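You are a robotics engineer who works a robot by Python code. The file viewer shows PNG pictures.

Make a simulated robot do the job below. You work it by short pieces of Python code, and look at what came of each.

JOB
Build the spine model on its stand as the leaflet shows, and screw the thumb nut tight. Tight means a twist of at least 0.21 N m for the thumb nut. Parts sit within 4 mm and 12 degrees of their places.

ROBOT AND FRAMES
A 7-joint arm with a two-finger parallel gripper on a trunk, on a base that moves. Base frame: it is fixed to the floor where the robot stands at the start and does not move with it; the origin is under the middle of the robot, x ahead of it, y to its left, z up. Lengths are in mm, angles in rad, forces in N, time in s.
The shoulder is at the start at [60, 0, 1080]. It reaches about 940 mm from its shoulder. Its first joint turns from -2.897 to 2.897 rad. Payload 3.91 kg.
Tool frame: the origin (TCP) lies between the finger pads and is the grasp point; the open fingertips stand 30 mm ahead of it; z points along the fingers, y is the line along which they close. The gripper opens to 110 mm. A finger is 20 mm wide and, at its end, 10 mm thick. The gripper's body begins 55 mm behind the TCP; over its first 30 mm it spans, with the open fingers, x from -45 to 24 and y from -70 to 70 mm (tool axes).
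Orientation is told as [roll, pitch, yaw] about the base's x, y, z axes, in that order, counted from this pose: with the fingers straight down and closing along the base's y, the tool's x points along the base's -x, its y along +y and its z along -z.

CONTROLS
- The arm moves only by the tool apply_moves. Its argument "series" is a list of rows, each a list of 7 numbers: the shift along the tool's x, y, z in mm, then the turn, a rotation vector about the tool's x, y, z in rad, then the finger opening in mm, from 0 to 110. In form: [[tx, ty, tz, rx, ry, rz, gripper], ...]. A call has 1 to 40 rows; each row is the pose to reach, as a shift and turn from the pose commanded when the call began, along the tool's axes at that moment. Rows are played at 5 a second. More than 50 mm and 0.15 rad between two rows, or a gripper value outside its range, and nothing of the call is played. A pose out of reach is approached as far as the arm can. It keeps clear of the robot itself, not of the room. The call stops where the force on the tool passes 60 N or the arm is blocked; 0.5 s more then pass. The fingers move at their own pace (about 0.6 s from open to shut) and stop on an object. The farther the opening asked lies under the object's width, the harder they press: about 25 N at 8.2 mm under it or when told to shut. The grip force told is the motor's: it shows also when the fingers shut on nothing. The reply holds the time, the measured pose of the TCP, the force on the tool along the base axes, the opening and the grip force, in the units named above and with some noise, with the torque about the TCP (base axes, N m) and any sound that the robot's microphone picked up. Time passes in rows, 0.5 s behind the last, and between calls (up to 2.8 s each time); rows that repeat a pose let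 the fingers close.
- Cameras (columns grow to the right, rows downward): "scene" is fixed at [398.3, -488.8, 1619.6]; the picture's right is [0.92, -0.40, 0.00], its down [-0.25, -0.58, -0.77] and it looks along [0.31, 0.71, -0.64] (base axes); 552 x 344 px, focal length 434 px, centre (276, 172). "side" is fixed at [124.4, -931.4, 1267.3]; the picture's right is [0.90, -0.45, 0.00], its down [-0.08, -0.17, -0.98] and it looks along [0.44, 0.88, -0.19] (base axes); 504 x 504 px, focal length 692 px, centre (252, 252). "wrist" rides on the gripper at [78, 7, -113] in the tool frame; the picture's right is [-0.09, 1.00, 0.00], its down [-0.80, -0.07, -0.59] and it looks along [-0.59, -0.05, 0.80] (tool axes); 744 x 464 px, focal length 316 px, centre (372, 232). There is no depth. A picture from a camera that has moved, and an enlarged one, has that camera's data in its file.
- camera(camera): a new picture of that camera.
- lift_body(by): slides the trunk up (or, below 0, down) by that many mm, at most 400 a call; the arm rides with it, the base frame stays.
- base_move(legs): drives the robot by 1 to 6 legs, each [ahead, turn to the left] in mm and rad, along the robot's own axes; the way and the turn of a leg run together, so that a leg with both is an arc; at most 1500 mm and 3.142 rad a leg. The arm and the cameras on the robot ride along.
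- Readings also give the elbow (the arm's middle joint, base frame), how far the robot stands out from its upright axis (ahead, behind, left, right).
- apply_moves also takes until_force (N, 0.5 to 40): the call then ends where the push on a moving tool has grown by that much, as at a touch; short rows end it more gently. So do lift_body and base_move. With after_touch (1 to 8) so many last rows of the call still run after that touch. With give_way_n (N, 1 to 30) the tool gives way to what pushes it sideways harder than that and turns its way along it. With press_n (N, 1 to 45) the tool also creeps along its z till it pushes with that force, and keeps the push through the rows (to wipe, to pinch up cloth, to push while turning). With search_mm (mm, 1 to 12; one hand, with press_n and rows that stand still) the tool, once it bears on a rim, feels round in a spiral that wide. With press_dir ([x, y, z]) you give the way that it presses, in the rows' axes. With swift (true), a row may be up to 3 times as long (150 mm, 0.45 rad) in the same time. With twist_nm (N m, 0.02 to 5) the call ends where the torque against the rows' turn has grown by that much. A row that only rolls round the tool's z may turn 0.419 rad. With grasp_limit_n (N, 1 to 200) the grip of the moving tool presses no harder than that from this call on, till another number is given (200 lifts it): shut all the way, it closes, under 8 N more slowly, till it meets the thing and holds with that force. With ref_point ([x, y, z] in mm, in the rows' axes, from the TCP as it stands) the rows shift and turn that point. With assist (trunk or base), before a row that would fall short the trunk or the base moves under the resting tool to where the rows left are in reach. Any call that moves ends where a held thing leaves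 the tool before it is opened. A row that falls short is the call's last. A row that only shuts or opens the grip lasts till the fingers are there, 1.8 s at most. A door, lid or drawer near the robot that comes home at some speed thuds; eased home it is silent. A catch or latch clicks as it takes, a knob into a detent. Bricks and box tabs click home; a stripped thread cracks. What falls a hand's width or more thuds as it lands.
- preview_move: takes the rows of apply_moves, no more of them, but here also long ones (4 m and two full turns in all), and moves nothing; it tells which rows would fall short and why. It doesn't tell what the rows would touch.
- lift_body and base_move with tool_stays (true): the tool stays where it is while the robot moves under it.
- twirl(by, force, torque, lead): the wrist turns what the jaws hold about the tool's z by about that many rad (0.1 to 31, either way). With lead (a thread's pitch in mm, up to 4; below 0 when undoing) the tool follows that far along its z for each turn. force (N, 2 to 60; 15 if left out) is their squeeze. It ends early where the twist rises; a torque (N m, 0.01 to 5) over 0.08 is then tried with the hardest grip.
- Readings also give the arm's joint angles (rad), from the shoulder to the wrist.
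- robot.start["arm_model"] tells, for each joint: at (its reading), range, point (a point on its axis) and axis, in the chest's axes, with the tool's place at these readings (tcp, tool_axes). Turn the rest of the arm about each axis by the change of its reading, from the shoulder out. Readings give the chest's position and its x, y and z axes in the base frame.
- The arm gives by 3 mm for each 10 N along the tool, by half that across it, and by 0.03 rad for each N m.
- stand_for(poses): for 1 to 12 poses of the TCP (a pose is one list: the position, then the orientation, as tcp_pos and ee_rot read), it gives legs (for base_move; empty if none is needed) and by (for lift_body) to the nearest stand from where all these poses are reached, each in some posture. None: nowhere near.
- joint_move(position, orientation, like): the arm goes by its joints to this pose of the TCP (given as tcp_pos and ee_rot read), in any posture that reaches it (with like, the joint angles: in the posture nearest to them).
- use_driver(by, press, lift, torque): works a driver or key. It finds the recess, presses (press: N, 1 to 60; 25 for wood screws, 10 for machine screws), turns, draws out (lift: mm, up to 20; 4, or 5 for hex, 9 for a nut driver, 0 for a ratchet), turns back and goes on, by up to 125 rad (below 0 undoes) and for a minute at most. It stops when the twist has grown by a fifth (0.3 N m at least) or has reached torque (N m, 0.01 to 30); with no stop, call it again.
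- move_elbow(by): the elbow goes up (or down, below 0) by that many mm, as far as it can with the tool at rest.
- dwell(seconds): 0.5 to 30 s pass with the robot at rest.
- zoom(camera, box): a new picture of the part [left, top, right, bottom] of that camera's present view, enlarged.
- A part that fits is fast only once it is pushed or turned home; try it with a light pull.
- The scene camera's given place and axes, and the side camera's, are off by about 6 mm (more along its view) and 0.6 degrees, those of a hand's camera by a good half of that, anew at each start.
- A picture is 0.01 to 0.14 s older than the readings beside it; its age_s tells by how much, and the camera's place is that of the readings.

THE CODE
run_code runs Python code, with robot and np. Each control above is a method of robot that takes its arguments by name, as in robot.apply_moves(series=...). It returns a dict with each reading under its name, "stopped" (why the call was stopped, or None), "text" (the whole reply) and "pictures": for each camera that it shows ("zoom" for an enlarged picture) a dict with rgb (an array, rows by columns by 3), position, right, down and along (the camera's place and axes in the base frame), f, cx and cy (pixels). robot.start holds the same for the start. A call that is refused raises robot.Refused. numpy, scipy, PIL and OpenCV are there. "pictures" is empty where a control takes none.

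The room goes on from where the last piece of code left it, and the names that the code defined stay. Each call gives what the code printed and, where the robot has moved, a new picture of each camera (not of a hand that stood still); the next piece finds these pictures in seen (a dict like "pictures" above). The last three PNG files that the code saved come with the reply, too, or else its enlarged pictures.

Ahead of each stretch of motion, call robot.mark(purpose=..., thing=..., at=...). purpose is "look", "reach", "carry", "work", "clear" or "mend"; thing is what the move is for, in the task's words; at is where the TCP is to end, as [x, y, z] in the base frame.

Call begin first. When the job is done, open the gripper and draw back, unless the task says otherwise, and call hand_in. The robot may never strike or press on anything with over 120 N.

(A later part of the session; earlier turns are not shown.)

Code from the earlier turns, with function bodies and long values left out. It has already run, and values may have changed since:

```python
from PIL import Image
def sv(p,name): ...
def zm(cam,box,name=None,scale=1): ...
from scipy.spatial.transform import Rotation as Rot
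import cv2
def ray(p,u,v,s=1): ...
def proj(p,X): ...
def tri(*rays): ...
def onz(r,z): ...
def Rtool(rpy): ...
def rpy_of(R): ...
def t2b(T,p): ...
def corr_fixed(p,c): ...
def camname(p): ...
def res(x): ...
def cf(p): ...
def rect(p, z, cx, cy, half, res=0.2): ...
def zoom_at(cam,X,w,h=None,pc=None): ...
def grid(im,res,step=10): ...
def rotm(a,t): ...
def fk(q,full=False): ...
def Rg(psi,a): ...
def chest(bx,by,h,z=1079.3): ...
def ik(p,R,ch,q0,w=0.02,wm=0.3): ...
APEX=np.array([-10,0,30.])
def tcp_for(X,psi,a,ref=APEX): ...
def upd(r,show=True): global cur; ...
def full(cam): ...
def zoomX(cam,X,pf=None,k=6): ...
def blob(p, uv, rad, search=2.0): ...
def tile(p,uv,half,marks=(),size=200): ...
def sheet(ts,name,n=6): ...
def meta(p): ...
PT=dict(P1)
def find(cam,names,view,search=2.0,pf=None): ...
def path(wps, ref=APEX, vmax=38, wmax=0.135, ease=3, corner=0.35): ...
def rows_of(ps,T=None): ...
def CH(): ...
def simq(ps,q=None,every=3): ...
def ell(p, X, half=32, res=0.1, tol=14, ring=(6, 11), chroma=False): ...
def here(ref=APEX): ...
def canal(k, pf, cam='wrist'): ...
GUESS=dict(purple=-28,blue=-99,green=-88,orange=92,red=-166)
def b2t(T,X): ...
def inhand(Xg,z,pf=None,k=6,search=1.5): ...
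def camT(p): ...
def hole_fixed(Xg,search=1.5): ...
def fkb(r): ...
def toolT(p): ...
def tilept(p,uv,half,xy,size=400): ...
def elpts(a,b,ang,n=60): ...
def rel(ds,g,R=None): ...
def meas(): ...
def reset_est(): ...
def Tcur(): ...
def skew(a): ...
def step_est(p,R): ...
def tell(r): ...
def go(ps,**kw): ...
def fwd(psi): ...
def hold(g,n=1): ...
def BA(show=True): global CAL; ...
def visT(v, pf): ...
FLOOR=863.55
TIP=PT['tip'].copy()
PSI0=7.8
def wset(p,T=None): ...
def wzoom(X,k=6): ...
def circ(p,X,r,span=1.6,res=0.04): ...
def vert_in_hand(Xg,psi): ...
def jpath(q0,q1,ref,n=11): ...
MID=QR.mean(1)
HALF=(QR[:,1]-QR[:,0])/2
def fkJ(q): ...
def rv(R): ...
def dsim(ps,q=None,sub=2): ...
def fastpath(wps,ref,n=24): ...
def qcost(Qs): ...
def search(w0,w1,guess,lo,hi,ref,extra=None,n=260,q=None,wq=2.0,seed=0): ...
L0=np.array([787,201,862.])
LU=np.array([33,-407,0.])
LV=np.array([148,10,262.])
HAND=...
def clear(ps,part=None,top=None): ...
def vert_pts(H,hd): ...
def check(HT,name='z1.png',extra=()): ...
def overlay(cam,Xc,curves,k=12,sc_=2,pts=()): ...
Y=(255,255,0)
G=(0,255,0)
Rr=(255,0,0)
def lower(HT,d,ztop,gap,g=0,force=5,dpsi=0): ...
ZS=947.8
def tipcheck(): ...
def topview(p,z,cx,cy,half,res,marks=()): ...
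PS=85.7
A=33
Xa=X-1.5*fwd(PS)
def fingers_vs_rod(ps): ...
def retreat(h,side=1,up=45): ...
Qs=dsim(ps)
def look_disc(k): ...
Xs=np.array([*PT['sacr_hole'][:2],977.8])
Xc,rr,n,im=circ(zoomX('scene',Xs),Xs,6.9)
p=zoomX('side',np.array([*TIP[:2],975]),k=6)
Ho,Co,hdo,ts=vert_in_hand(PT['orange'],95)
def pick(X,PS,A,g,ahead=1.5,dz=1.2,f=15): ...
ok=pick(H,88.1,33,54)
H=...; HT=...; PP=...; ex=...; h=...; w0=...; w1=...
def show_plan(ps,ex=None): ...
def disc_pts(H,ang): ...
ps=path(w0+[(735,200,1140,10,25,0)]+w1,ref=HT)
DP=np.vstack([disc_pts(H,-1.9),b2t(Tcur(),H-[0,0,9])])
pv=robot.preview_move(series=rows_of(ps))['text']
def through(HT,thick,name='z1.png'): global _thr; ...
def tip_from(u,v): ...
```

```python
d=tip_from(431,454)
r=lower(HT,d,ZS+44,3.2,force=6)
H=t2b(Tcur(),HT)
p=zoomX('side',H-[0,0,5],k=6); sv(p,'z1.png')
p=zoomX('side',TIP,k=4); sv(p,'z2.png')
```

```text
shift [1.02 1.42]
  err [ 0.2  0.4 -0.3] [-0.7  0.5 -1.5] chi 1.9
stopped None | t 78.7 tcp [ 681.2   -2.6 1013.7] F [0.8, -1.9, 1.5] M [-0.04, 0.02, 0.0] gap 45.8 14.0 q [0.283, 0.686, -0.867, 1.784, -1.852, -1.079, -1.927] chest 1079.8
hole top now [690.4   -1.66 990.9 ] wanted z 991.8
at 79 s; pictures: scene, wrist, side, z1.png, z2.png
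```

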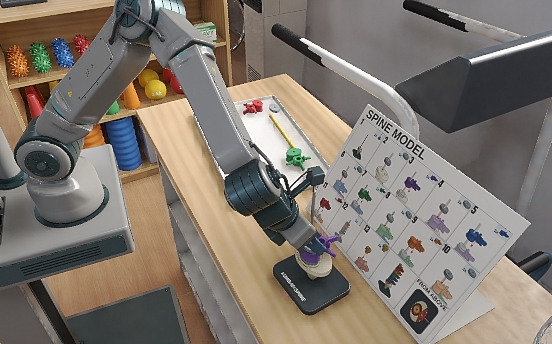

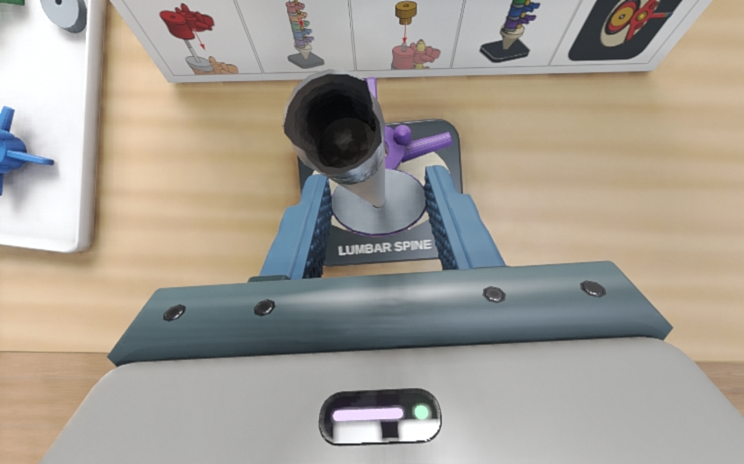

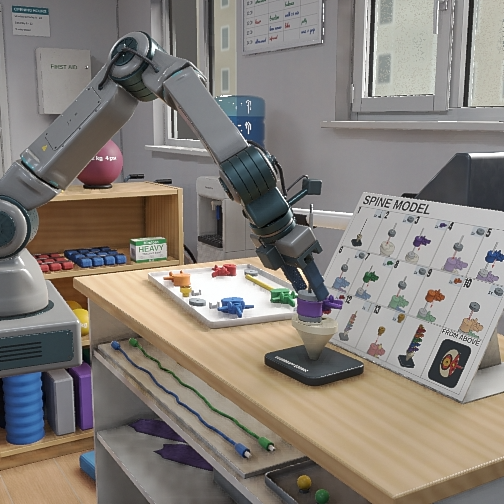

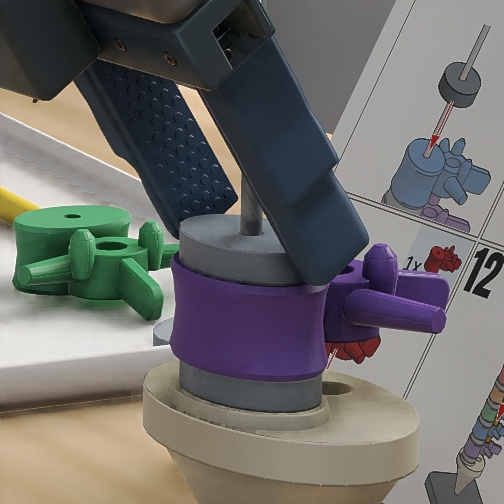

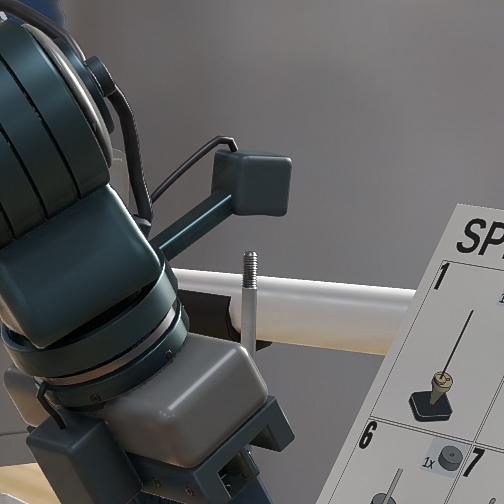

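```python
h=here(); h[5]=55; h[2]+=0.8
X=PT['blue']; PS=-99.3; A=33; Xa=X-1.5*fwd(PS)
w0=retreat(h); w1=[(Xa[0],Xa[1],925,PS,A,60)]; ex=fastpath([w1[0],(Xa[0],Xa[1],865,PS,A,60)],APEX,3)[0]
via=search(w0,w1,(720,250,1010,-45,33),(640,150,990,-90,15),(780,360,1080,0,55),APEX,ex,n=200)
ps=path(w0+[via]+w1); show_plan(ps,ex); clear(ps); fingers_vs_rod(ps)
pv=robot.preview_move(series=rows_of(ps))['text']; print(pv)
```

```text
via [778. 166. 990. -40.  29.] cost 7.23 end q [-1.15  1.39 -1.55  1.91 -2.24 -1.18  1.07] least margin [1.72 0.67 1.01 0.45 0.63 0.83 1.03]
19 rows, end [-1.15  1.39 -1.55  1.91 -2.24 -1.18  1.07] margin [1.72 0.67 1.01 0.45 0.63 0.83 1.03] then [-1.13  1.46 -1.45  1.92 -2.15 -1.11  1.09]
rod [ 16.  14.  29.  33.  25.  31.  52.  74. 101. 127. 153. 179. 207. 235. 264. 293. 320. 340. 351.]
leaflet min 60.0 lowest [ 990.  997. 1012. 1021. 1017. 1012. 1006.  999.  992.  985.  978.  970.  963.  955.  947.  939.  932.  927.  925.]
rod ahead 10.5 side 0.5 apex z 990.3 open 55.0
rod ahead 30.9 side 2.0 apex z 1003.2 open 55.0
rod ahead 58.6 side 17.0 apex z 1020.5 open 55.0
rod ahead 49.2 side 40.4 apex z 1021.0 open 55.6
rod ahead 34.9 side 62.3 apex z 1016.9 open 56.4
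rod ahead 25.0 side 86.1 apex z 1011.9 open 57.2
rod ahead 22.1 side 110.6 apex z 1005.9 open 57.9
rod ahead 34.1 side 133.7 apex z 999.1 open 58.4
every row is in reach
at 79 s; pictures: scene, wrist, side
```

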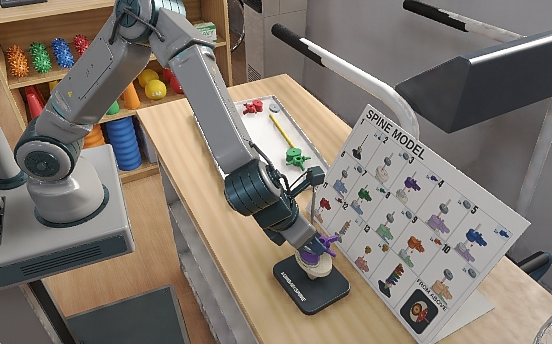

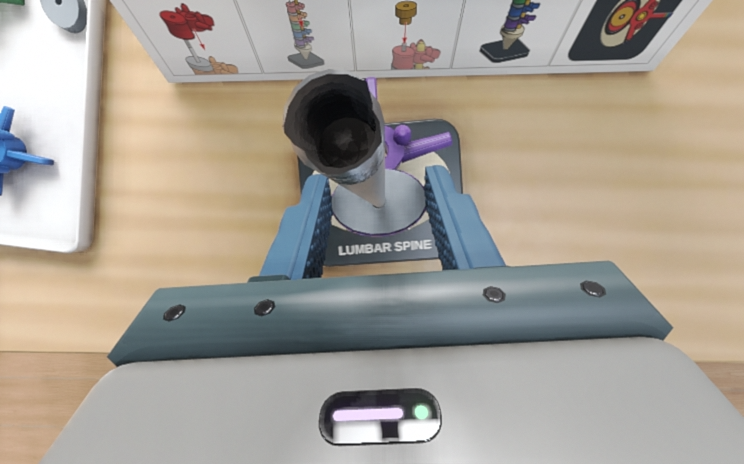

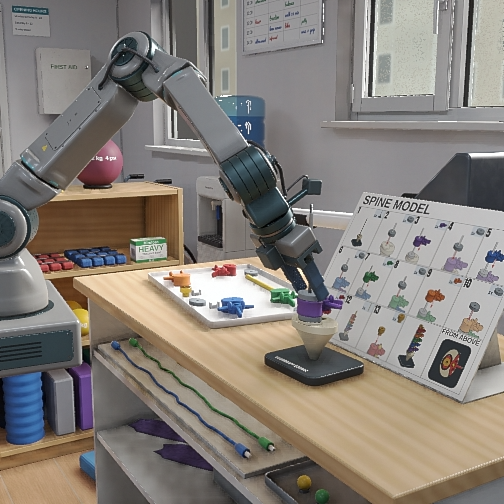

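```python
def clr(ps,part=None):
    pts=HAND if part is None else np.vstack([HAND,part])
    X=np.array([p+pts@R.T for p,R,g in ps])
    dr=np.hypot(np.linalg.norm(X[...,:2]-TIP[:2],axis=-1),np.maximum(X[...,2]-TIP[2],0)).min(1)
    D=X-L0; u=np.clip(D@LU/(LU@LU),0,1); v=np.clip(D@LV/(LV@LV),0,1); dl=np.linalg.norm(D-u[...,None]*LU-v[...,None]*LV,axis=-1).min(1)
    return dr,dl
def search2(w0,w1,lo,hi,ref,extra=None,part=None,n=350,nv=2,wq=2.0,seed=0,starts=40,q=None,wl=0.3,guess=None):
    rng=np.random.default_rng(seed); lo=np.tile(np.array(lo,float),nv); hi=np.tile(np.array(hi,float),nv); g=w1[0][5]
    def wp(x): return [(*x[5*i:5*i+5],g) for i in range(nv)]
    def cost(x):
        ps,D,L=fastpath(list(w0)+wp(x)+list(w1),ref); Qs=dsim(ps,q); dr,dl=clr(ps,part)
        far=np.abs(D[:,1]-TIP[1])>65
        c=L*wl+qcost(Qs)+wq*Qs[-1][2]**2+(np.maximum(0,60-dr[far])**2).sum()*0.01+(np.maximum(0,70-dl)**2).sum()*0.01
        c+=0.004*np.abs(np.diff(D[:,:3],2,axis=0)).sum()+0.01*np.abs(np.diff(D[:,3:5],axis=0)).sum()
        if extra: c+=qcost(dsim(extra,Qs[-1]))
        return c,Qs
    a=np.array(w0[-1][:5],float); b=np.array(w1[0][:5],float); x0=np.concatenate([a+(b-a)*(i+1)/(nv+1) for i in range(nv)]) if guess is None else np.ravel(guess).astype(float)
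    C=[np.clip(x0+(hi-lo)*0.3*rng.normal(size=len(lo))*(i>0),lo,hi) for i in range(starts)]
    x=min(C,key=lambda x:cost(x)[0]); best,Qb=cost(x); sg=0.25
    for i in range(n):
        y=np.clip(x+(hi-lo)*sg*rng.normal(size=len(lo))*(rng.random(len(lo))<.4),lo,hi); c,Qs=cost(y)
        if c<best: x,best,Qb=y,c,Qs
        sg=max(0.03,sg*0.993)
    print('via',x.round(0),'cost',round(best,2),'end q',Qb[-1].round(2),'least margin',(HALF-np.abs(Qb-MID)).min(0).round(2))
    return wp(x),best
res_=[search2(w0,w1,(630,90,990,-100,15),(800,380,1120,15,60),APEX,ex,seed=s) for s in(0,1)]
vias=min(res_,key=lambda t:t[1])[0]
ps=path(w0+vias+w1); Qs=show_plan(ps,ex); clear(ps); print(Qs.round(2)[::2])
```

```text
via [ 630.  105. 1120.  -21.   33.  738.  173. 1031.  -53.   28.] cost 11.26 end q [-1.14  1.36 -1.53  1.91 -2.26 -1.16  1.09] least margin [1.72 0.7  1.03 0.43 0.43 0.85 1.03]
via [ 665.  156. 1071.  -20.   35.  741.  106.  990.  -37.   43.] cost 8.12 end q [-0.5   0.59 -0.34  1.91 -0.45  0.92 -0.92] least margin [2.36 1.41 1.42 0.33 0.8  0.89 1.03]
19 rows, end [-0.41  0.58 -0.22  1.91 -0.53  0.95 -0.85] margin [2.42 1.39 1.42 0.33 0.8  0.9  1.03] then [-0.41  0.7  -0.22  1.92 -0.54  0.83 -0.78]
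rod [ 16.  14.  30.  44.  46.  61.  76.  84.  89.  99. 120. 145. 175. 208. 243. 280. 315. 339. 351.]
leaflet min 69.0 lowest [ 991.  997. 1013. 1028. 1039. 1049. 1049. 1039. 1017. 1001.  987.  975.  964.  955.  947.  939.  932.  927.  925.]
[[ 0.29  0.67 -0.88  1.8  -1.87 -1.09 -1.93]
 [ 0.27  0.54 -0.95  1.91 -1.96 -1.11 -1.97]
 [-0.07  0.31 -1.08  2.12 -2.01 -0.82 -1.71]
 [-0.4   0.2  -1.15  2.22 -2.03 -0.47 -1.33]
 [-0.37  0.33 -0.97  2.23 -1.6  -0.22 -1.39]
 [-0.18  0.31 -0.51  2.24 -1.56  0.18 -1.09]
 [-0.26  0.39 -0.4   2.17 -1.11  0.45 -1.15]
 [-0.33  0.47 -0.3   2.07 -0.83  0.69 -1.05]
 [-0.39  0.54 -0.24  1.96 -0.62  0.87 -0.92]
 [-0.41  0.58 -0.22  1.91 -0.53  0.95 -0.85]]
at 79 s; pictures: none, as the robot has not moved
```

```python
def jposes(q0,q1,n=16):
    c,Rc=CH(); out=[]
    for s in np.linspace(0,1,n):
        p,R=fk(q0+(q1-q0)*s); out.append((c+Rc@p,Rc@R,0))
    return out
p1,R1=tcp_for(w1[0][:3],PS,A); q1,er=ik(p1,R1,CH(),np.array([-0.3,0.58,0,1.9,-0.6,1.0,-0.8]),w=.3); print(q1.round(2),er)
for end in[(640,110,1040,5,33,60),(650,140,1030,0,33,60)]:
    pa=path(w0+[end]); qa=dsim(pa)[-1]; print(len(pa),qa.round(2)); jp=jposes(qa,q1); clear(jp); jpath(qa,q1,APEX,6)
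```

```text
[-0.27  0.57 -0.05  1.91 -0.62  0.99 -0.77] 0.002454448111878966
8 [-0.09  0.29 -1.04  2.14 -2.05 -0.85 -1.78]
rod [ 74.  62.  58.  60.  71.  87. 106. 126. 149. 173. 193. 214. 240. 270. 305. 339.]
leaflet min 12.0 lowest [1040. 1037. 1036. 1034. 1032. 1028. 1021. 1012. 1000.  988.  975.  961.  949.  938.  930.  925.]
0.0 [ 640.  110. 1040.] tilt 33.0 elbow [ 398.  365. 1439.] wrist [ 521.  100. 1243.]
0.2 [ 736.  111. 1036.] tilt 40.0 elbow [ 423.  376. 1429.] wrist [ 599.  152. 1222.]
0.4 [ 797.  139. 1023.] tilt 44.0 elbow [ 447.  391. 1418.] wrist [ 663.  221. 1198.]
0.6 [816. 192. 994.] tilt 43.0 elbow [ 467.  407. 1406.] wrist [ 710.  303. 1172.]
0.8 [790. 271. 955.] tilt 37.0 elbow [ 485.  426. 1393.] wrist [ 736.  394. 1148.]
1.0 [722. 371. 925.] tilt 33.0 elbow [ 499.  445. 1380.] wrist [ 741.  489. 1128.]
8 [-0.22  0.24 -1.05  2.22 -2.02 -0.69 -1.67]
rod [ 99.  90.  89.  91. 100. 113. 129. 147. 166. 183. 201. 223. 247. 276. 309. 341.]
leaflet min 25.0 lowest [1030. 1030. 1030. 1030. 1029. 1026. 1019. 1011. 1000.  989.  976.  963.  951.  940.  931.  925.]
0.0 [ 650.  140. 1030.] tilt 33.0 elbow [ 381.  378. 1445.] wrist [ 530.  140. 1233.]
0.2 [ 734.  139. 1031.] tilt 40.0 elbow [ 409.  389. 1435.] wrist [ 601.  189. 1218.]
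0.4 [ 787.  162. 1021.] tilt 44.0 elbow [ 436.  402. 1423.] wrist [ 659.  251. 1197.]
0.6 [803. 208. 995.] tilt 43.0 elbow [ 460.  416. 1410.] wrist [ 703.  324. 1173.]
0.8 [781. 279. 957.] tilt 38.0 elbow [ 481.  430. 1395.] wrist [ 731.  405. 1149.]
1.0 [722. 371. 925.] tilt 33.0 elbow [ 499.  445. 1380.] wrist [ 741.  489. 1128.]
at 79 s; pictures: none, as the robot has not moved
```

```python
def search3(w0,w1,los,his,ref,**kw):
    global _lohi
    nv=len(los); lo=np.ravel(los).astype(float); hi=np.ravel(his).astype(float)
    t=np.tile; 
    try:
        np.tile=lambda a,n:a
        return search2(w0,w1,lo,hi,ref,nv=nv,**kw)
    finally: np.tile=t
res_=[search3(w0,w1,[(630,90,1000,-60,20),(660,210,960,-95,20)],[(760,170,1100,10,60),(800,320,1080,-20,60)],APEX,extra=ex,seed=s,n=300,starts=60) for s in range(4)]
vias=min(res_,key=lambda t:t[1])[0]
ps=path(w0+vias+w1); Qs=show_plan(ps,ex); clear(ps); print(Qs.round(2)[::2])
```

```text
via [ 630.  112. 1003.    6.   28.  744.  210.  964.  -76.   43.] cost 10.21 end q [-0.51  0.6  -0.35  1.91 -0.44  0.92 -0.92] least margin [2.35 1.42 1.54 0.25 0.85 0.89 1.03]
via [ 691.  169. 1016.  -22.   33.  753.  214.  961.  -44.   41.] cost 8.97 end q [-0.49  0.59 -0.32  1.91 -0.46  0.92 -0.91] least margin [2.33 1.41 1.51 0.29 0.9  0.89 1.03]
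via [ 681.  133. 1003.  -55.   44.  752.  222. 1015.  -57.   31.] cost 9.67 end q [-0.5   0.59 -0.34  1.91 -0.45  0.92 -0.91] least margin [2.36 1.41 1.53 0.25 0.9  0.89 1.03]
via [ 641.  158. 1011.    5.   25.  772.  214.  963.  -53.   44.] cost 9.39 end q [-0.45  0.58 -0.27  1.91 -0.5   0.93 -0.88] least margin [2.34 1.42 1.51 0.28 0.79 0.89 1.04]
19 rows, end [-0.51  0.6  -0.35  1.91 -0.44  0.92 -0.92] margin [2.32 1.39 1.51 0.29 0.91 0.9  1.03] then [-0.5   0.72 -0.34  1.92 -0.44  0.8  -0.86]
rod [ 16.  14.  30.  40.  41.  58.  82. 109. 135. 158. 179. 201. 225. 250. 276. 303. 328. 345. 352.]
leaflet min 77.0 lowest [ 991.  997. 1013. 1023. 1024. 1021. 1013. 1002.  989.  976.  967.  958.  951.  944.  939.  934.  929.  926.  925.]
[[ 0.29  0.67 -0.88  1.8  -1.87 -1.09 -1.93]
 [ 0.27  0.54 -0.95  1.9  -1.96 -1.11 -1.97]
 [-0.03  0.37 -1.03  2.13 -1.94 -0.82 -1.76]
 [-0.34  0.3  -1.05  2.25 -1.84 -0.46 -1.47]
 [-0.51  0.37 -0.96  2.27 -1.57 -0.16 -1.3 ]
 [-0.42  0.38 -0.63  2.24 -1.27  0.19 -1.23]
 [-0.45  0.45 -0.5   2.15 -0.97  0.45 -1.18]
 [-0.48  0.51 -0.41  2.05 -0.72  0.68 -1.09]
 [-0.5   0.57 -0.36  1.95 -0.52  0.85 -0.98]
 [-0.51  0.6  -0.35  1.91 -0.44  0.92 -0.92]]
at 79 s; pictures: none, as the robot has not moved
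```

```python
pv=robot.preview_move(series=rows_of(ps))['text']; print(pv); assert pv.startswith('every')
robot.mark(purpose='clear',thing='second disc',at=list(map(float,ps[3][0])))
r=go(rel([[0,0,0.4]],55))
robot.mark(purpose='reach',thing='blue vertebra',at=list(map(float,tcp_for((Xa[0],Xa[1],865),PS,A)[0])))
r=go(ps)
H,C,hd,ts=vert_in_hand(PT['blue'],PS); e,im=ell(wzoom(H,3.5),H,tol=10); print(e,PT['blue']); sheet(ts+[cv2.resize(im,(300,300))],'z1.png',3)
def stackview(z,name='z2.png',ell_ab=None):
    X=np.array([*TIP[:2],z]); cv=[(np.array([*PT['sacr_hole'][:2],zz])+elpts(6.8,6.8,0,40),Y) for zz in np.arange(ZS+30,z,35)[-1:]]
    if ell_ab: cv.append((X+elpts(*ell_ab,PSI0+90,90),Rr))
    Image.fromarray(overlay('scene',X+[15,0,-10],cv,k=7)).save(name)
stackview(ZS+44,ell_ab=(23.2,16))
```

```text
every row is in reach
  err [0.5 1.7 0.3] [-0.1  0.   0.4] chi 8.6
stopped None | t 79.3 tcp [ 681.4   -1.8 1014.2] F [-0.8, 0.6, 0.0] M [0.01, 0.02, 0.04] gap 55.0 0.0 q [0.281, 0.684, -0.866, 1.785, -1.852, -1.079, -1.927] chest 1079.8
  err [-0.6  0.8  0.8] [ 3.  -1.8  1.7] chi 2.6
stopped None | t 83.6 tcp [722.3 379.4 956.2] F [-1.0, -0.7, -0.2] M [-0.01, 0.06, -0.02] gap 58.6 0.1 q [-0.538, 0.597, -0.384, 1.915, -0.421, 0.904, -0.941] chest 1081.0
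hole [721.62 368.45 889.49] 3.35 91 canal [717.03 340.7  884.49] 6.82 63 dist 28.13 heading -99.4 less hand -0.2
{'c': array([721.85, 368.54]), 'a': np.float64(23.97), 'b': np.float64(16.84), 'ang': np.float64(-9.0), 'inl': 112} [721.27370374 369.45839201 889.49011044]
scene px per mm 7.2
at 84 s; pictures: scene, wrist, side, z1.png, z2.png
```

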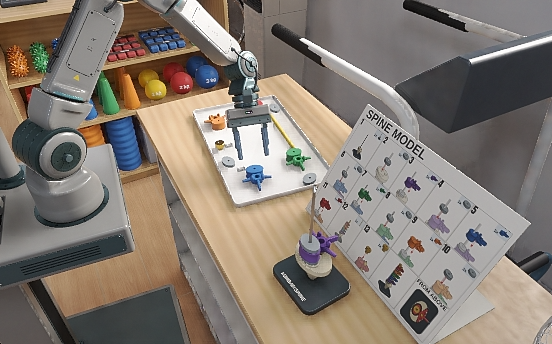

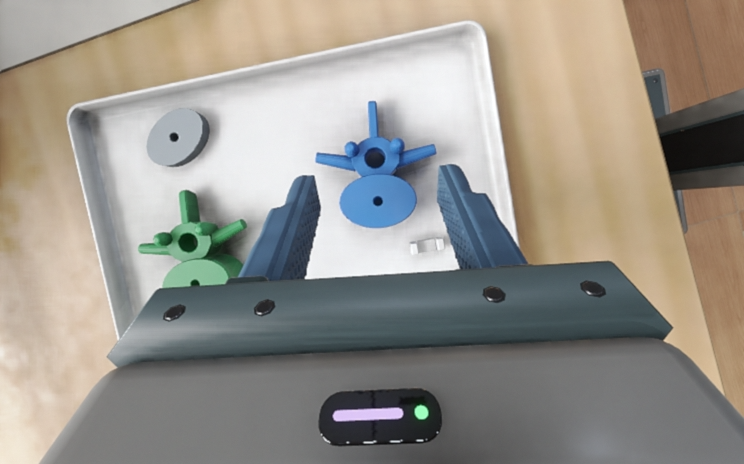

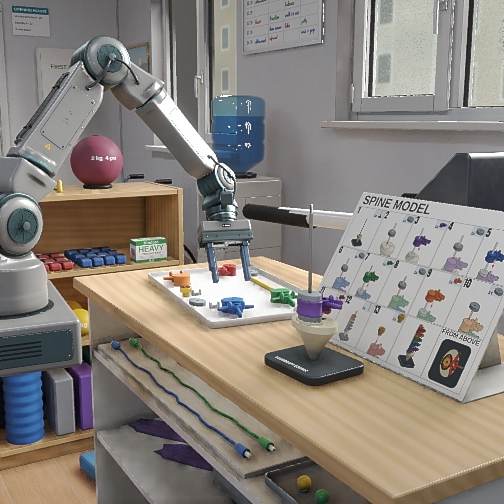

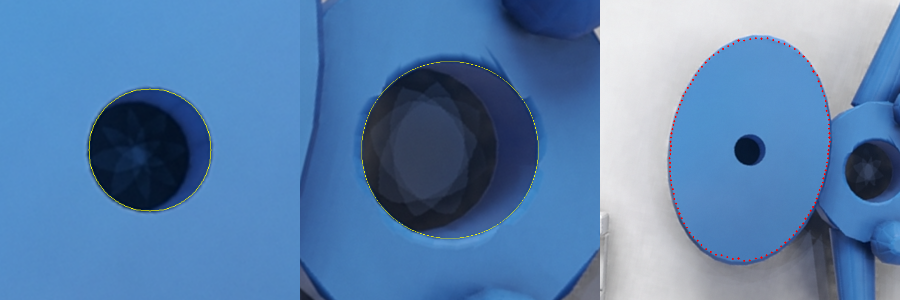

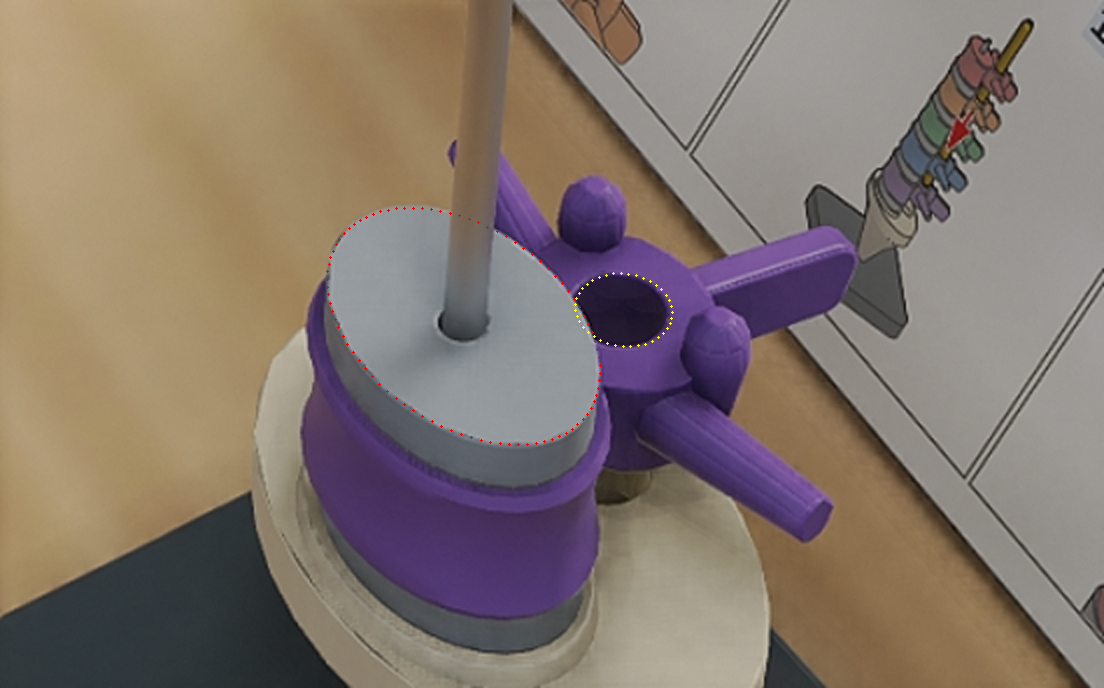

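```python
Xb=(H+PT['blue'])/2
ok=pick(Xb,-99.3,33,59,ahead=1.0)
if ok:
    H,C,hd,ts=vert_in_hand(Xb,PS); sheet(ts,'z1.png',2)
    HT=b2t(Tcur(),H); CT=b2t(Tcur(),C); DPSI=hd-here()[3]; VP=vert_pts(H,hd)
    h=here(HT); h[5]=0; PP=PSI0-DPSI; e=TIP+[0,0,26+4]
    w0=[h,(h[0],h[1],965,h[3],A,0)]; w1=[(e[0],e[1]+50,e[2]+20,PP,A,0),(*e,PP,A,0)]
    ex=fastpath([(*e,PP,A,0),(e[0],e[1],ZS+70,PP,A,0)],HT,6)[0]
    res_=[search3(w0,w1,[(670,210,1000,-95,20),(650,90,1100,-60,20)],[(790,340,1120,-20,55),(770,200,1200,10,55)],HT,extra=ex,part=VP,seed=s,n=300,starts=60) for s in range(3)]
    vias=min(res_,key=lambda t:t[1])[0]
    ps=path(w0+vias+w1,ref=HT); Qs=show_plan(ps,ex); clear(ps,VP); print(Qs.round(2)[::2])
```

```text
err [ 0.1 -0.3 -0.6] [ 3.1 -1.3  2.4] chi 9.4
stopped None | t 86.5 tcp [722.9 377.6 895. ] F [0.1, -0.2, 2.8] M [-0.07, 0.07, 0.02] gap 58.6 0.1 q [-0.52, 0.726, -0.368, 1.922, -0.424, 0.782, -0.883] chest 1081.1
  err [ 0.4 -0.1 -0.6] [-6.9  2.2  1.6] chi 31.8
stopped None | t 87.3 tcp [723.4 377.5 894.4] F [-0.2, 0.2, 0.5] M [0.0, 0.0, 0.0] gap 47.4 13.0 q [-0.524, 0.728, -0.37, 1.918, -0.428, 0.787, -0.881] chest 1081.0
    ['mean force: [0.06, -0.27, 0.84]']
hole [721.74 368.18 889.49] 3.37 91 canal [717.04 340.47 884.49] 6.81 66 dist 28.11 heading -99.62 less hand -0.49
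via [ 711.  211. 1052.  -95.   49.  743.  190. 1130.  -21.   55.] cost 12.02 end q [ 0.32  0.45 -0.82  1.56 -2.19 -1.21 -1.56] least margin [2.33 1.4  1.73 0.3  0.63 0.8  1.44]
via [ 745.  340. 1043.  -90.   50.  740.  143. 1200.    9.   55.] cost 10.62 end q [ 0.31  0.46 -0.83  1.56 -2.19 -1.22 -1.57] least margin [2.22 1.4  1.72 0.3  0.63 0.79 1.44]
via [ 786.  292. 1005.  -95.   45.  742.  187. 1132.    8.   48.] cost 10.12 end q [ 0.58  0.37 -0.43  1.56 -2.37 -1.1  -1.46] least margin [2.28 1.4  1.85 0.33 0.47 0.9  1.52]
23 rows, end [ 0.49  0.39 -0.57  1.56 -2.31 -1.14 -1.5 ] margin [2.34 1.36 1.85 0.33 0.52 0.87 1.5 ] then [ 0.56  0.55 -0.47  1.77 -2.09 -0.89 -1.82]
rod [304. 303. 290. 269. 252. 243. 236. 229. 217. 207. 199. 193. 185. 168. 149. 127. 104.  80.  58.  25.  15.   9.   4.]
leaflet min 69.0 lowest [ 876.  888.  917.  945.  964.  977.  989. 1000. 1011. 1022. 1032. 1042. 1052. 1063. 1075. 1088. 1102. 1118. 1133. 1143. 1149. 1144. 1140.]
[[-0.52  0.7  -0.37  1.92 -0.43  0.81 -0.89]
 [-0.52  0.61 -0.4   1.87 -0.46  0.93 -0.96]
 [-0.5   0.59 -0.45  1.83 -0.6   0.93 -1.07]
 [-0.52  0.49 -0.5   1.96 -0.81  0.76 -1.15]
 [-0.52  0.38 -0.56  2.08 -1.05  0.55 -1.21]
 [-0.51  0.27 -0.64  2.18 -1.34  0.34 -1.23]
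 [-0.44  0.17 -0.71  2.23 -1.72  0.09 -1.19]
 [ 0.1   0.09 -0.35  2.2  -1.96 -0.19 -1.3 ]
 [ 0.22  0.12 -0.43  2.06 -2.11 -0.58 -1.46]
 [ 0.33  0.2  -0.52  1.84 -2.28 -0.91 -1.46]
 [ 0.43  0.32 -0.57  1.64 -2.34 -1.09 -1.45]
 [ 0.49  0.39 -0.57  1.56 -2.31 -1.14 -1.5 ]]
at 87 s; pictures: scene, wrist, side, z1.png
```

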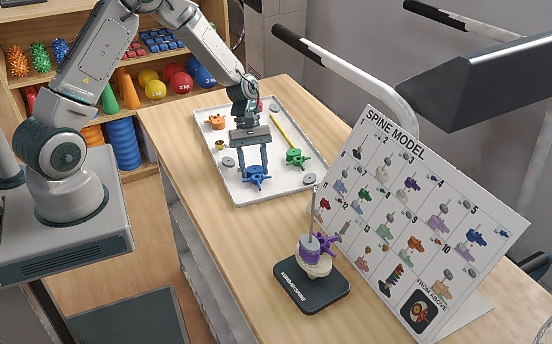

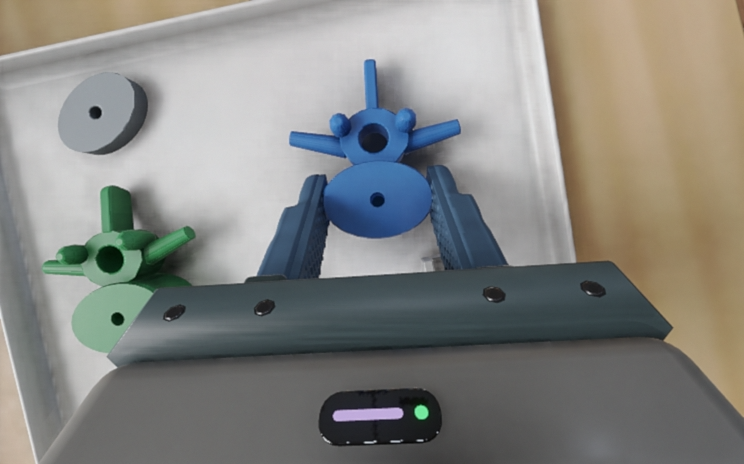

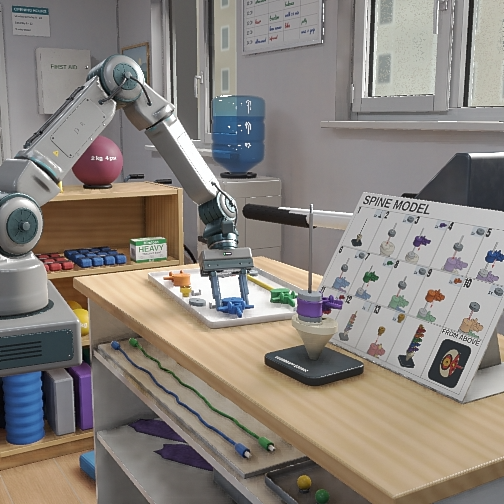

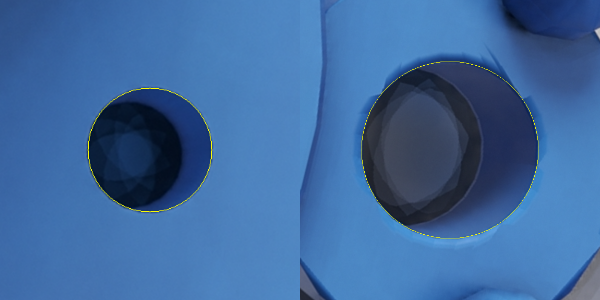

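```python
pv=robot.preview_move(series=rows_of(ps))['text']; print(pv); assert pv.startswith('every')
robot.mark(purpose='carry',thing='blue vertebra',at=list(map(float,tcp_for((TIP[0],TIP[1],ZS+70),PP,A,HT)[0])))
r=go(ps)
H,C,hd,ts=vert_in_hand(t2b(Tcur(),HT),PSI0); HT=b2t(Tcur(),H); CT=b2t(Tcur(),C)
through(HT,26); check(HT,'z2.png',extra=[C])
```

```text
every row is in reach
  err [-1.1 -1.6 -1.9] [ 1.7 -4.8  0.8] chi 7.4
stopped None | t 92.5 tcp [ 679.    -4.5 1170.3] F [0.2, 0.2, -0.3] M [0.02, 0.01, 0.0] gap 47.4 13.2 q [0.356, 0.438, -0.768, 1.567, -2.215, -1.194, -1.557] chest 1079.9
hole [ 688.64   -3.27 1165.33] 3.37 88 canal [ 716.87    0.61 1160.33] 7.05 42 dist 28.5 heading 7.81 less hand -0.51
hole [ 688.64   -3.27 1165.33] to tip by the map [  0.73   1.33 -28.48] aim pixel [276. 295.]
hole by estimate [ 688.64   -3.27 1165.33] to tip [  0.73   1.33 -28.48]
at 92 s; pictures: scene, wrist, side, z1.png, z2.png
```

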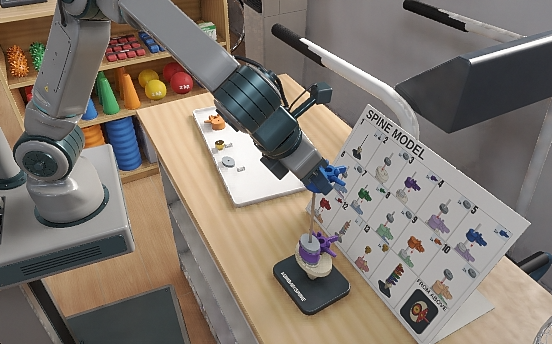

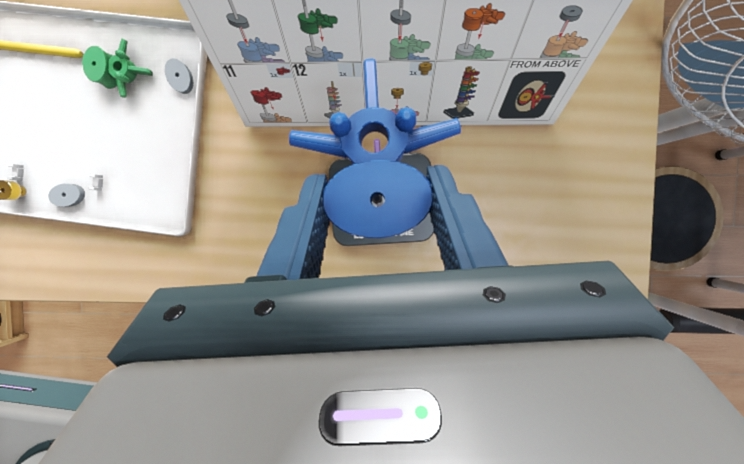

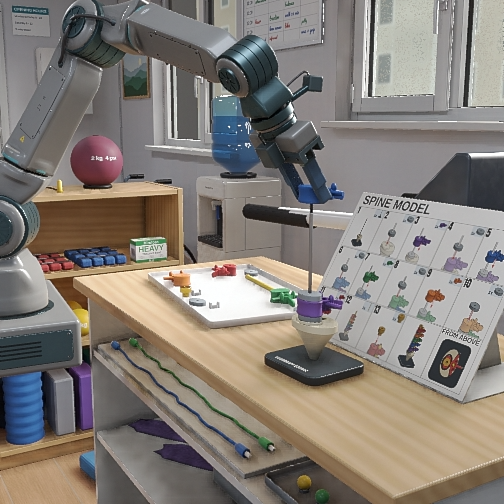

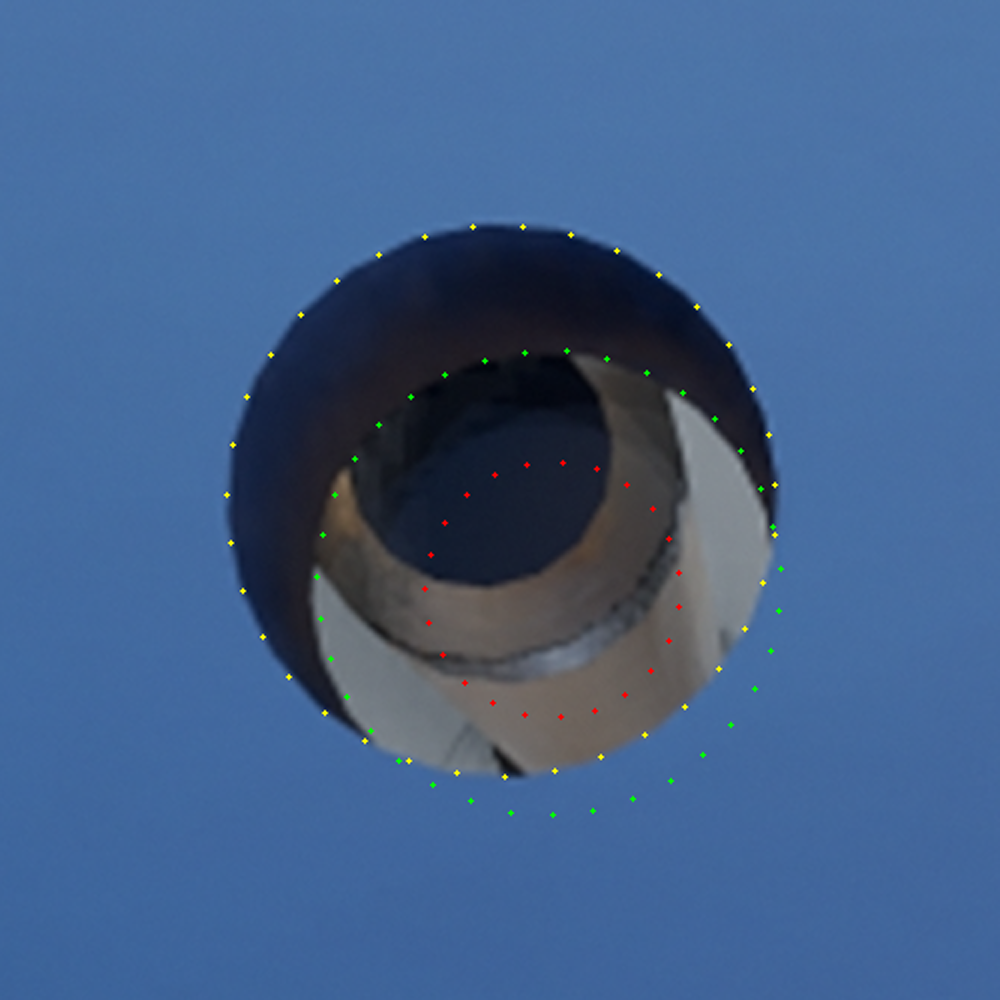

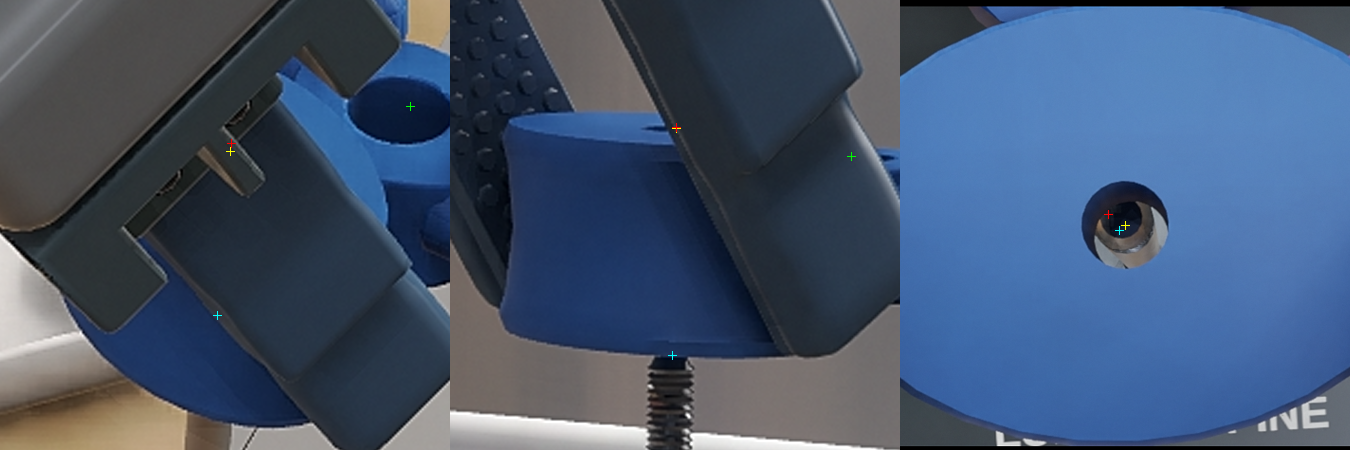

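```python
d=tip_from(481,455)
def lower(HT,d,ztop,gap,g=0,force=6,dpsi=0):
    p0,R0_=Tcur(); H=t2b(Tcur(),HT); dz=ztop-H[2]
    zs=[-0.1*gap,-0.6*gap,-gap-1.5,-gap-5]
    n=max(1,int(np.ceil((zs[-1]-(dz+5))/18))); zs+=list(np.linspace(zs[-1],dz+5,n+1)[1:])+[dz+2.5,dz+1,dz,dz-.6]
    R=Rot.from_euler('z',dpsi,degrees=True).as_matrix()@R0_
    ps=[(H+[d[0],d[1],z]-R@HT,R,g) for z in zs]
    r=go(ps,until_force=force); print('hole top now',t2b(Tcur(),HT).round(2),'wanted z',ztop); return r
r=lower(HT,d,ZS+70,2.5)
H=t2b(Tcur(),HT)
p=zoomX('side',H-[0,0,15],k=6); sv(p,'z1.png'); stackview(ZS+70)
```

```text
shift [1.92 1.22]
  err [-1.1 -0.2  0.3] [ 0.7 -0.2 -1. ] chi 3.1
stopped None | t 99.7 tcp [ 680.2   -3.4 1022.3] F [-0.5, -0.6, 0.2] M [0.01, -0.02, 0.0] gap 47.4 13.5 q [0.433, 0.592, -0.646, 1.775, -1.99, -0.974, -1.868] chest 1079.9
hole top now [ 689.79   -2.16 1017.4 ] wanted z 1017.8
scene px per mm 7.3
at 100 s; pictures: scene, wrist, side, z1.png, z2.png
```

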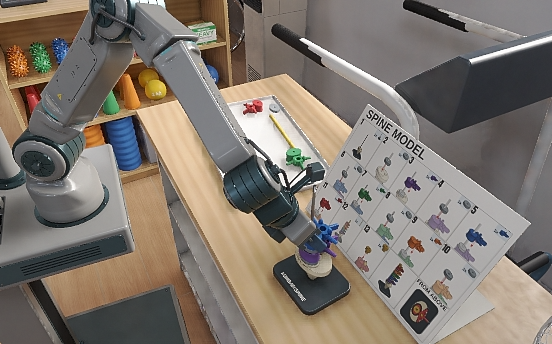

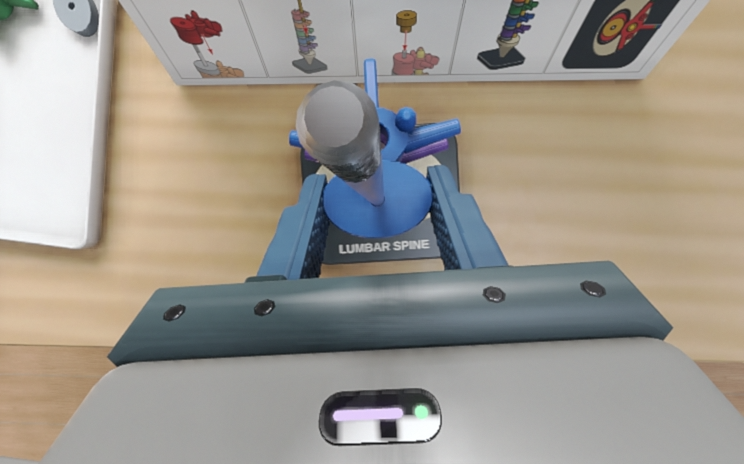

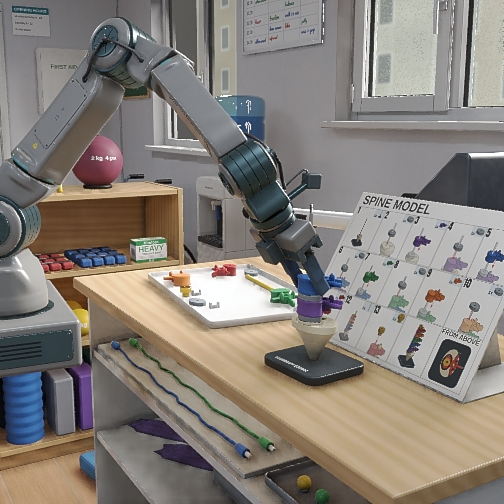

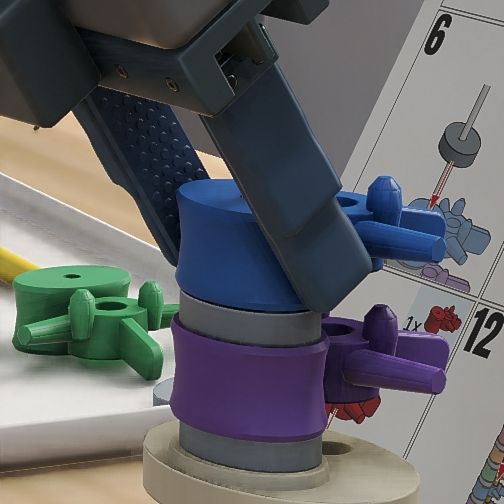

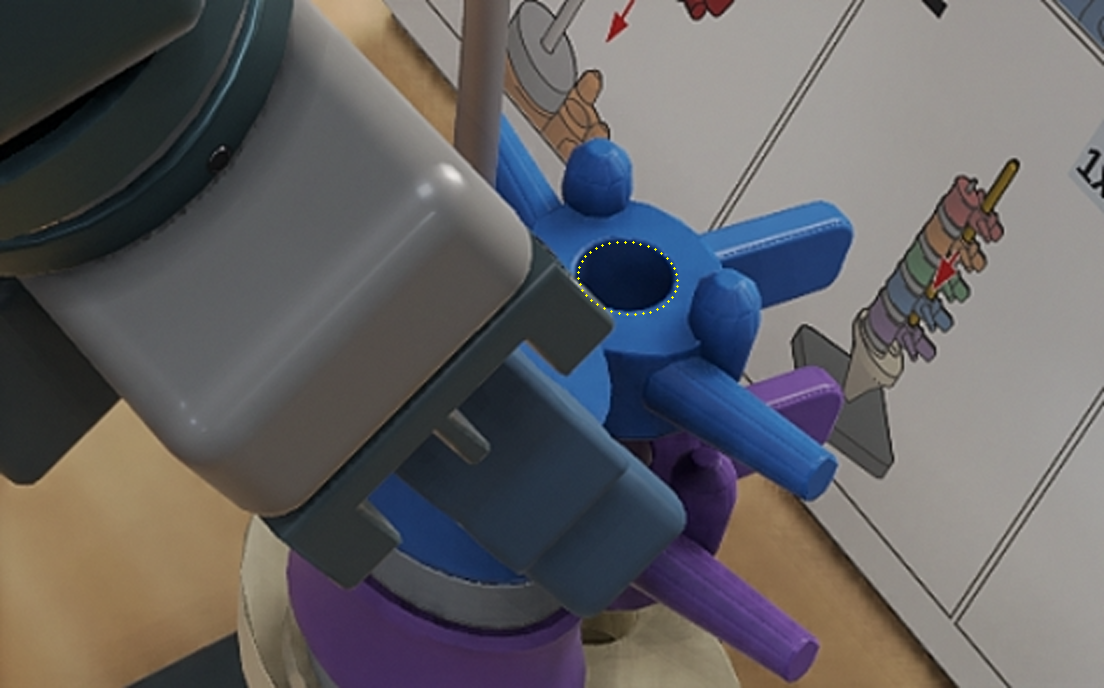

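```python
h=here(); h[5]=58
X=PT['dC']; PS=2.1; A=33; Xa=X-2*fwd(PS)
w0=retreat(h); w1=[(Xa[0],Xa[1],915,PS,A,54)]; ex=fastpath([w1[0],(Xa[0],Xa[1],865,PS,A,54)],APEX,3)[0]
res_=[search3(w0,w1,[(640,120,1000,-45,20),(720,350,950,-45,20)],[(780,300,1100,30,55),(890,560,1060,30,55)],APEX,extra=ex,seed=s,n=300,starts=60) for s in range(3)]
vias=min(res_,key=lambda t:t[1])[0]
ps=path(w0+vias+w1); Qs=show_plan(ps,ex); clear(ps); print(Qs.round(2)[::2])
pv=robot.preview_move(series=rows_of(ps+ex))['text']; print(pv)
```

```text
via [ 728.  245. 1016.    7.   25.  832.  420.  958.    6.   43.] cost 7.48 end q [-0.4   0.81  0.17  1.49 -0.87  0.46 -2.01] least margin [2.38 1.25 1.85 0.39 0.63 0.99 1.  ]
via [ 744.  273. 1035.    5.   27.  791.  365. 1005.    1.   29.] cost 8.31 end q [-0.98  0.95 -0.76  1.49 -2.36 -0.43 -0.08] least margin [1.89 1.11 1.8  0.43 0.45 0.99 1.1 ]
via [ 727.  224. 1022.    9.   33.  886.  508.  950.    4.   44.] cost 7.71 end q [-0.41  0.8   0.16  1.49 -0.85  0.45 -2.02] least margin [2.35 1.26 1.85 0.37 0.75 0.99 0.98]
24 rows, end [-0.39  0.81  0.18  1.49 -0.88  0.46 -2.  ] margin [2.38 1.25 1.84 0.39 0.64 1.   1.  ] then [-0.45  0.88  0.1   1.49 -0.94  0.37 -1.9 ]
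rod [ 16.  15.  30.  36.  35.  56.  73. 101. 131. 161. 191. 221. 251. 283. 316. 350. 385. 421. 458. 494. 532. 566. 593. 609.]
leaflet min 91.0 lowest [ 998. 1005. 1020. 1030. 1030. 1028. 1026. 1021. 1015. 1009. 1002.  995.  986.  977.  968.  960.  952.  945.  938.  932.  925.  920.  917.  915.]
[[ 0.44  0.57 -0.66  1.79 -2.   -0.98 -1.88]
 [ 0.44  0.45 -0.71  1.89 -2.08 -1.01 -1.9 ]
 [ 0.26  0.32 -0.72  2.04 -2.15 -0.85 -1.77]
 [ 0.07  0.25 -0.7   2.11 -2.22 -0.71 -1.57]
 [-0.08  0.24 -0.64  2.16 -2.21 -0.57 -1.43]
 [-0.19  0.26 -0.56  2.17 -2.12 -0.44 -1.35]
 [-0.22  0.31 -0.41  2.17 -1.87 -0.29 -1.46]
 [-0.25  0.38 -0.26  2.14 -1.41 -0.15 -1.77]
 [-0.45  0.48 -0.33  2.05 -1.12 -0.1  -1.9 ]
 [-0.45  0.57 -0.17  1.9  -1.08  0.06 -1.84]
 [-0.38  0.68  0.06  1.7  -0.97  0.29 -1.92]
 [-0.39  0.78  0.17  1.52 -0.89  0.43 -1.99]]
every row is in reach
at 100 s; pictures: scene, wrist, side
```

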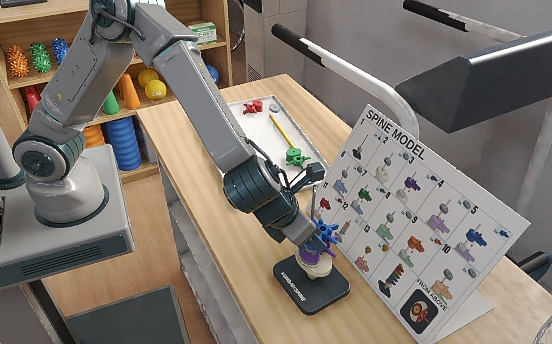

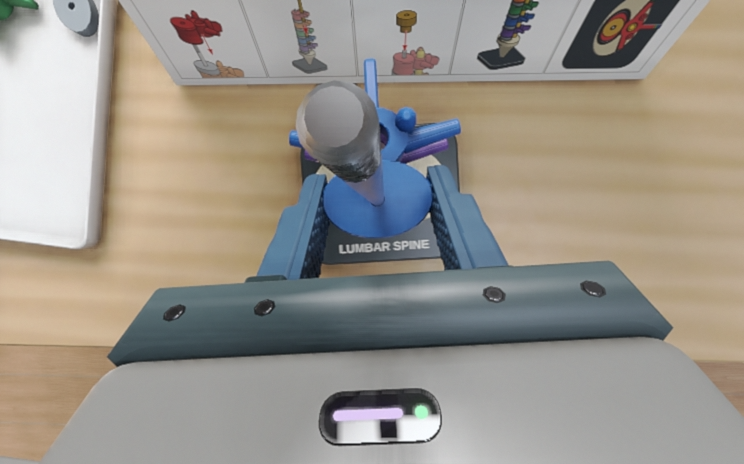

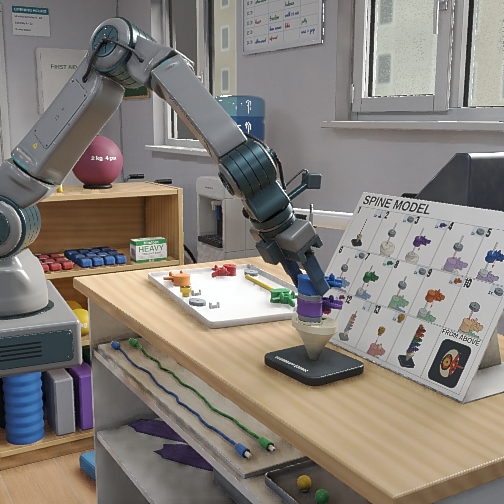

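```python
robot.mark(purpose='clear',thing='blue vertebra',at=list(map(float,ps[3][0])))
r=go(rel([[0,0,-0.4]],58))
robot.mark(purpose='reach',thing='third disc',at=list(map(float,tcp_for((Xa[0],Xa[1],865),PS,A)[0])))
r=go(ps)
H,e,ts=look_disc('dC'); 
Image.fromarray(topview(wzoom(H,2),FLOOR+14,H[0]-10,H[1],70,0.2)).save('z1.png')
stackview(ZS+70)
```

```text
err [ 0.1 -0.1  0.5] [ 0.2 -0.8  0.3] chi 1.0
stopped None | t 100.3 tcp [ 680.2   -3.5 1022.2] F [0.4, 0.2, 0.2] M [-0.03, -0.01, 0.03] gap 58.8 0.0 q [0.433, 0.592, -0.644, 1.773, -1.99, -0.974, -1.868] chest 1079.9
  err [ 1.5 -0.8 -0.1] [0.9 4.8 0.5] chi 15.2
stopped None | t 105.6 tcp [903.8 664.3 945.5] F [-0.1, -0.5, 0.9] M [0.01, 0.01, -0.02] gap 55.1 0.1 q [-0.356, 0.812, 0.23, 1.482, -0.918, 0.485, -1.986] chest 1080.2
dC seen [912.25 665.12 872.57] map [912.53 665.29 872.57] 3.36 75
{'c': array([912.33, 665.09]), 'a': np.float64(23.3), 'b': np.float64(15.81), 'ang': np.float64(-87.8), 'inl': 91}
scene px per mm 7.3
at 106 s; pictures: scene, wrist, side, z1.png, z2.png
```

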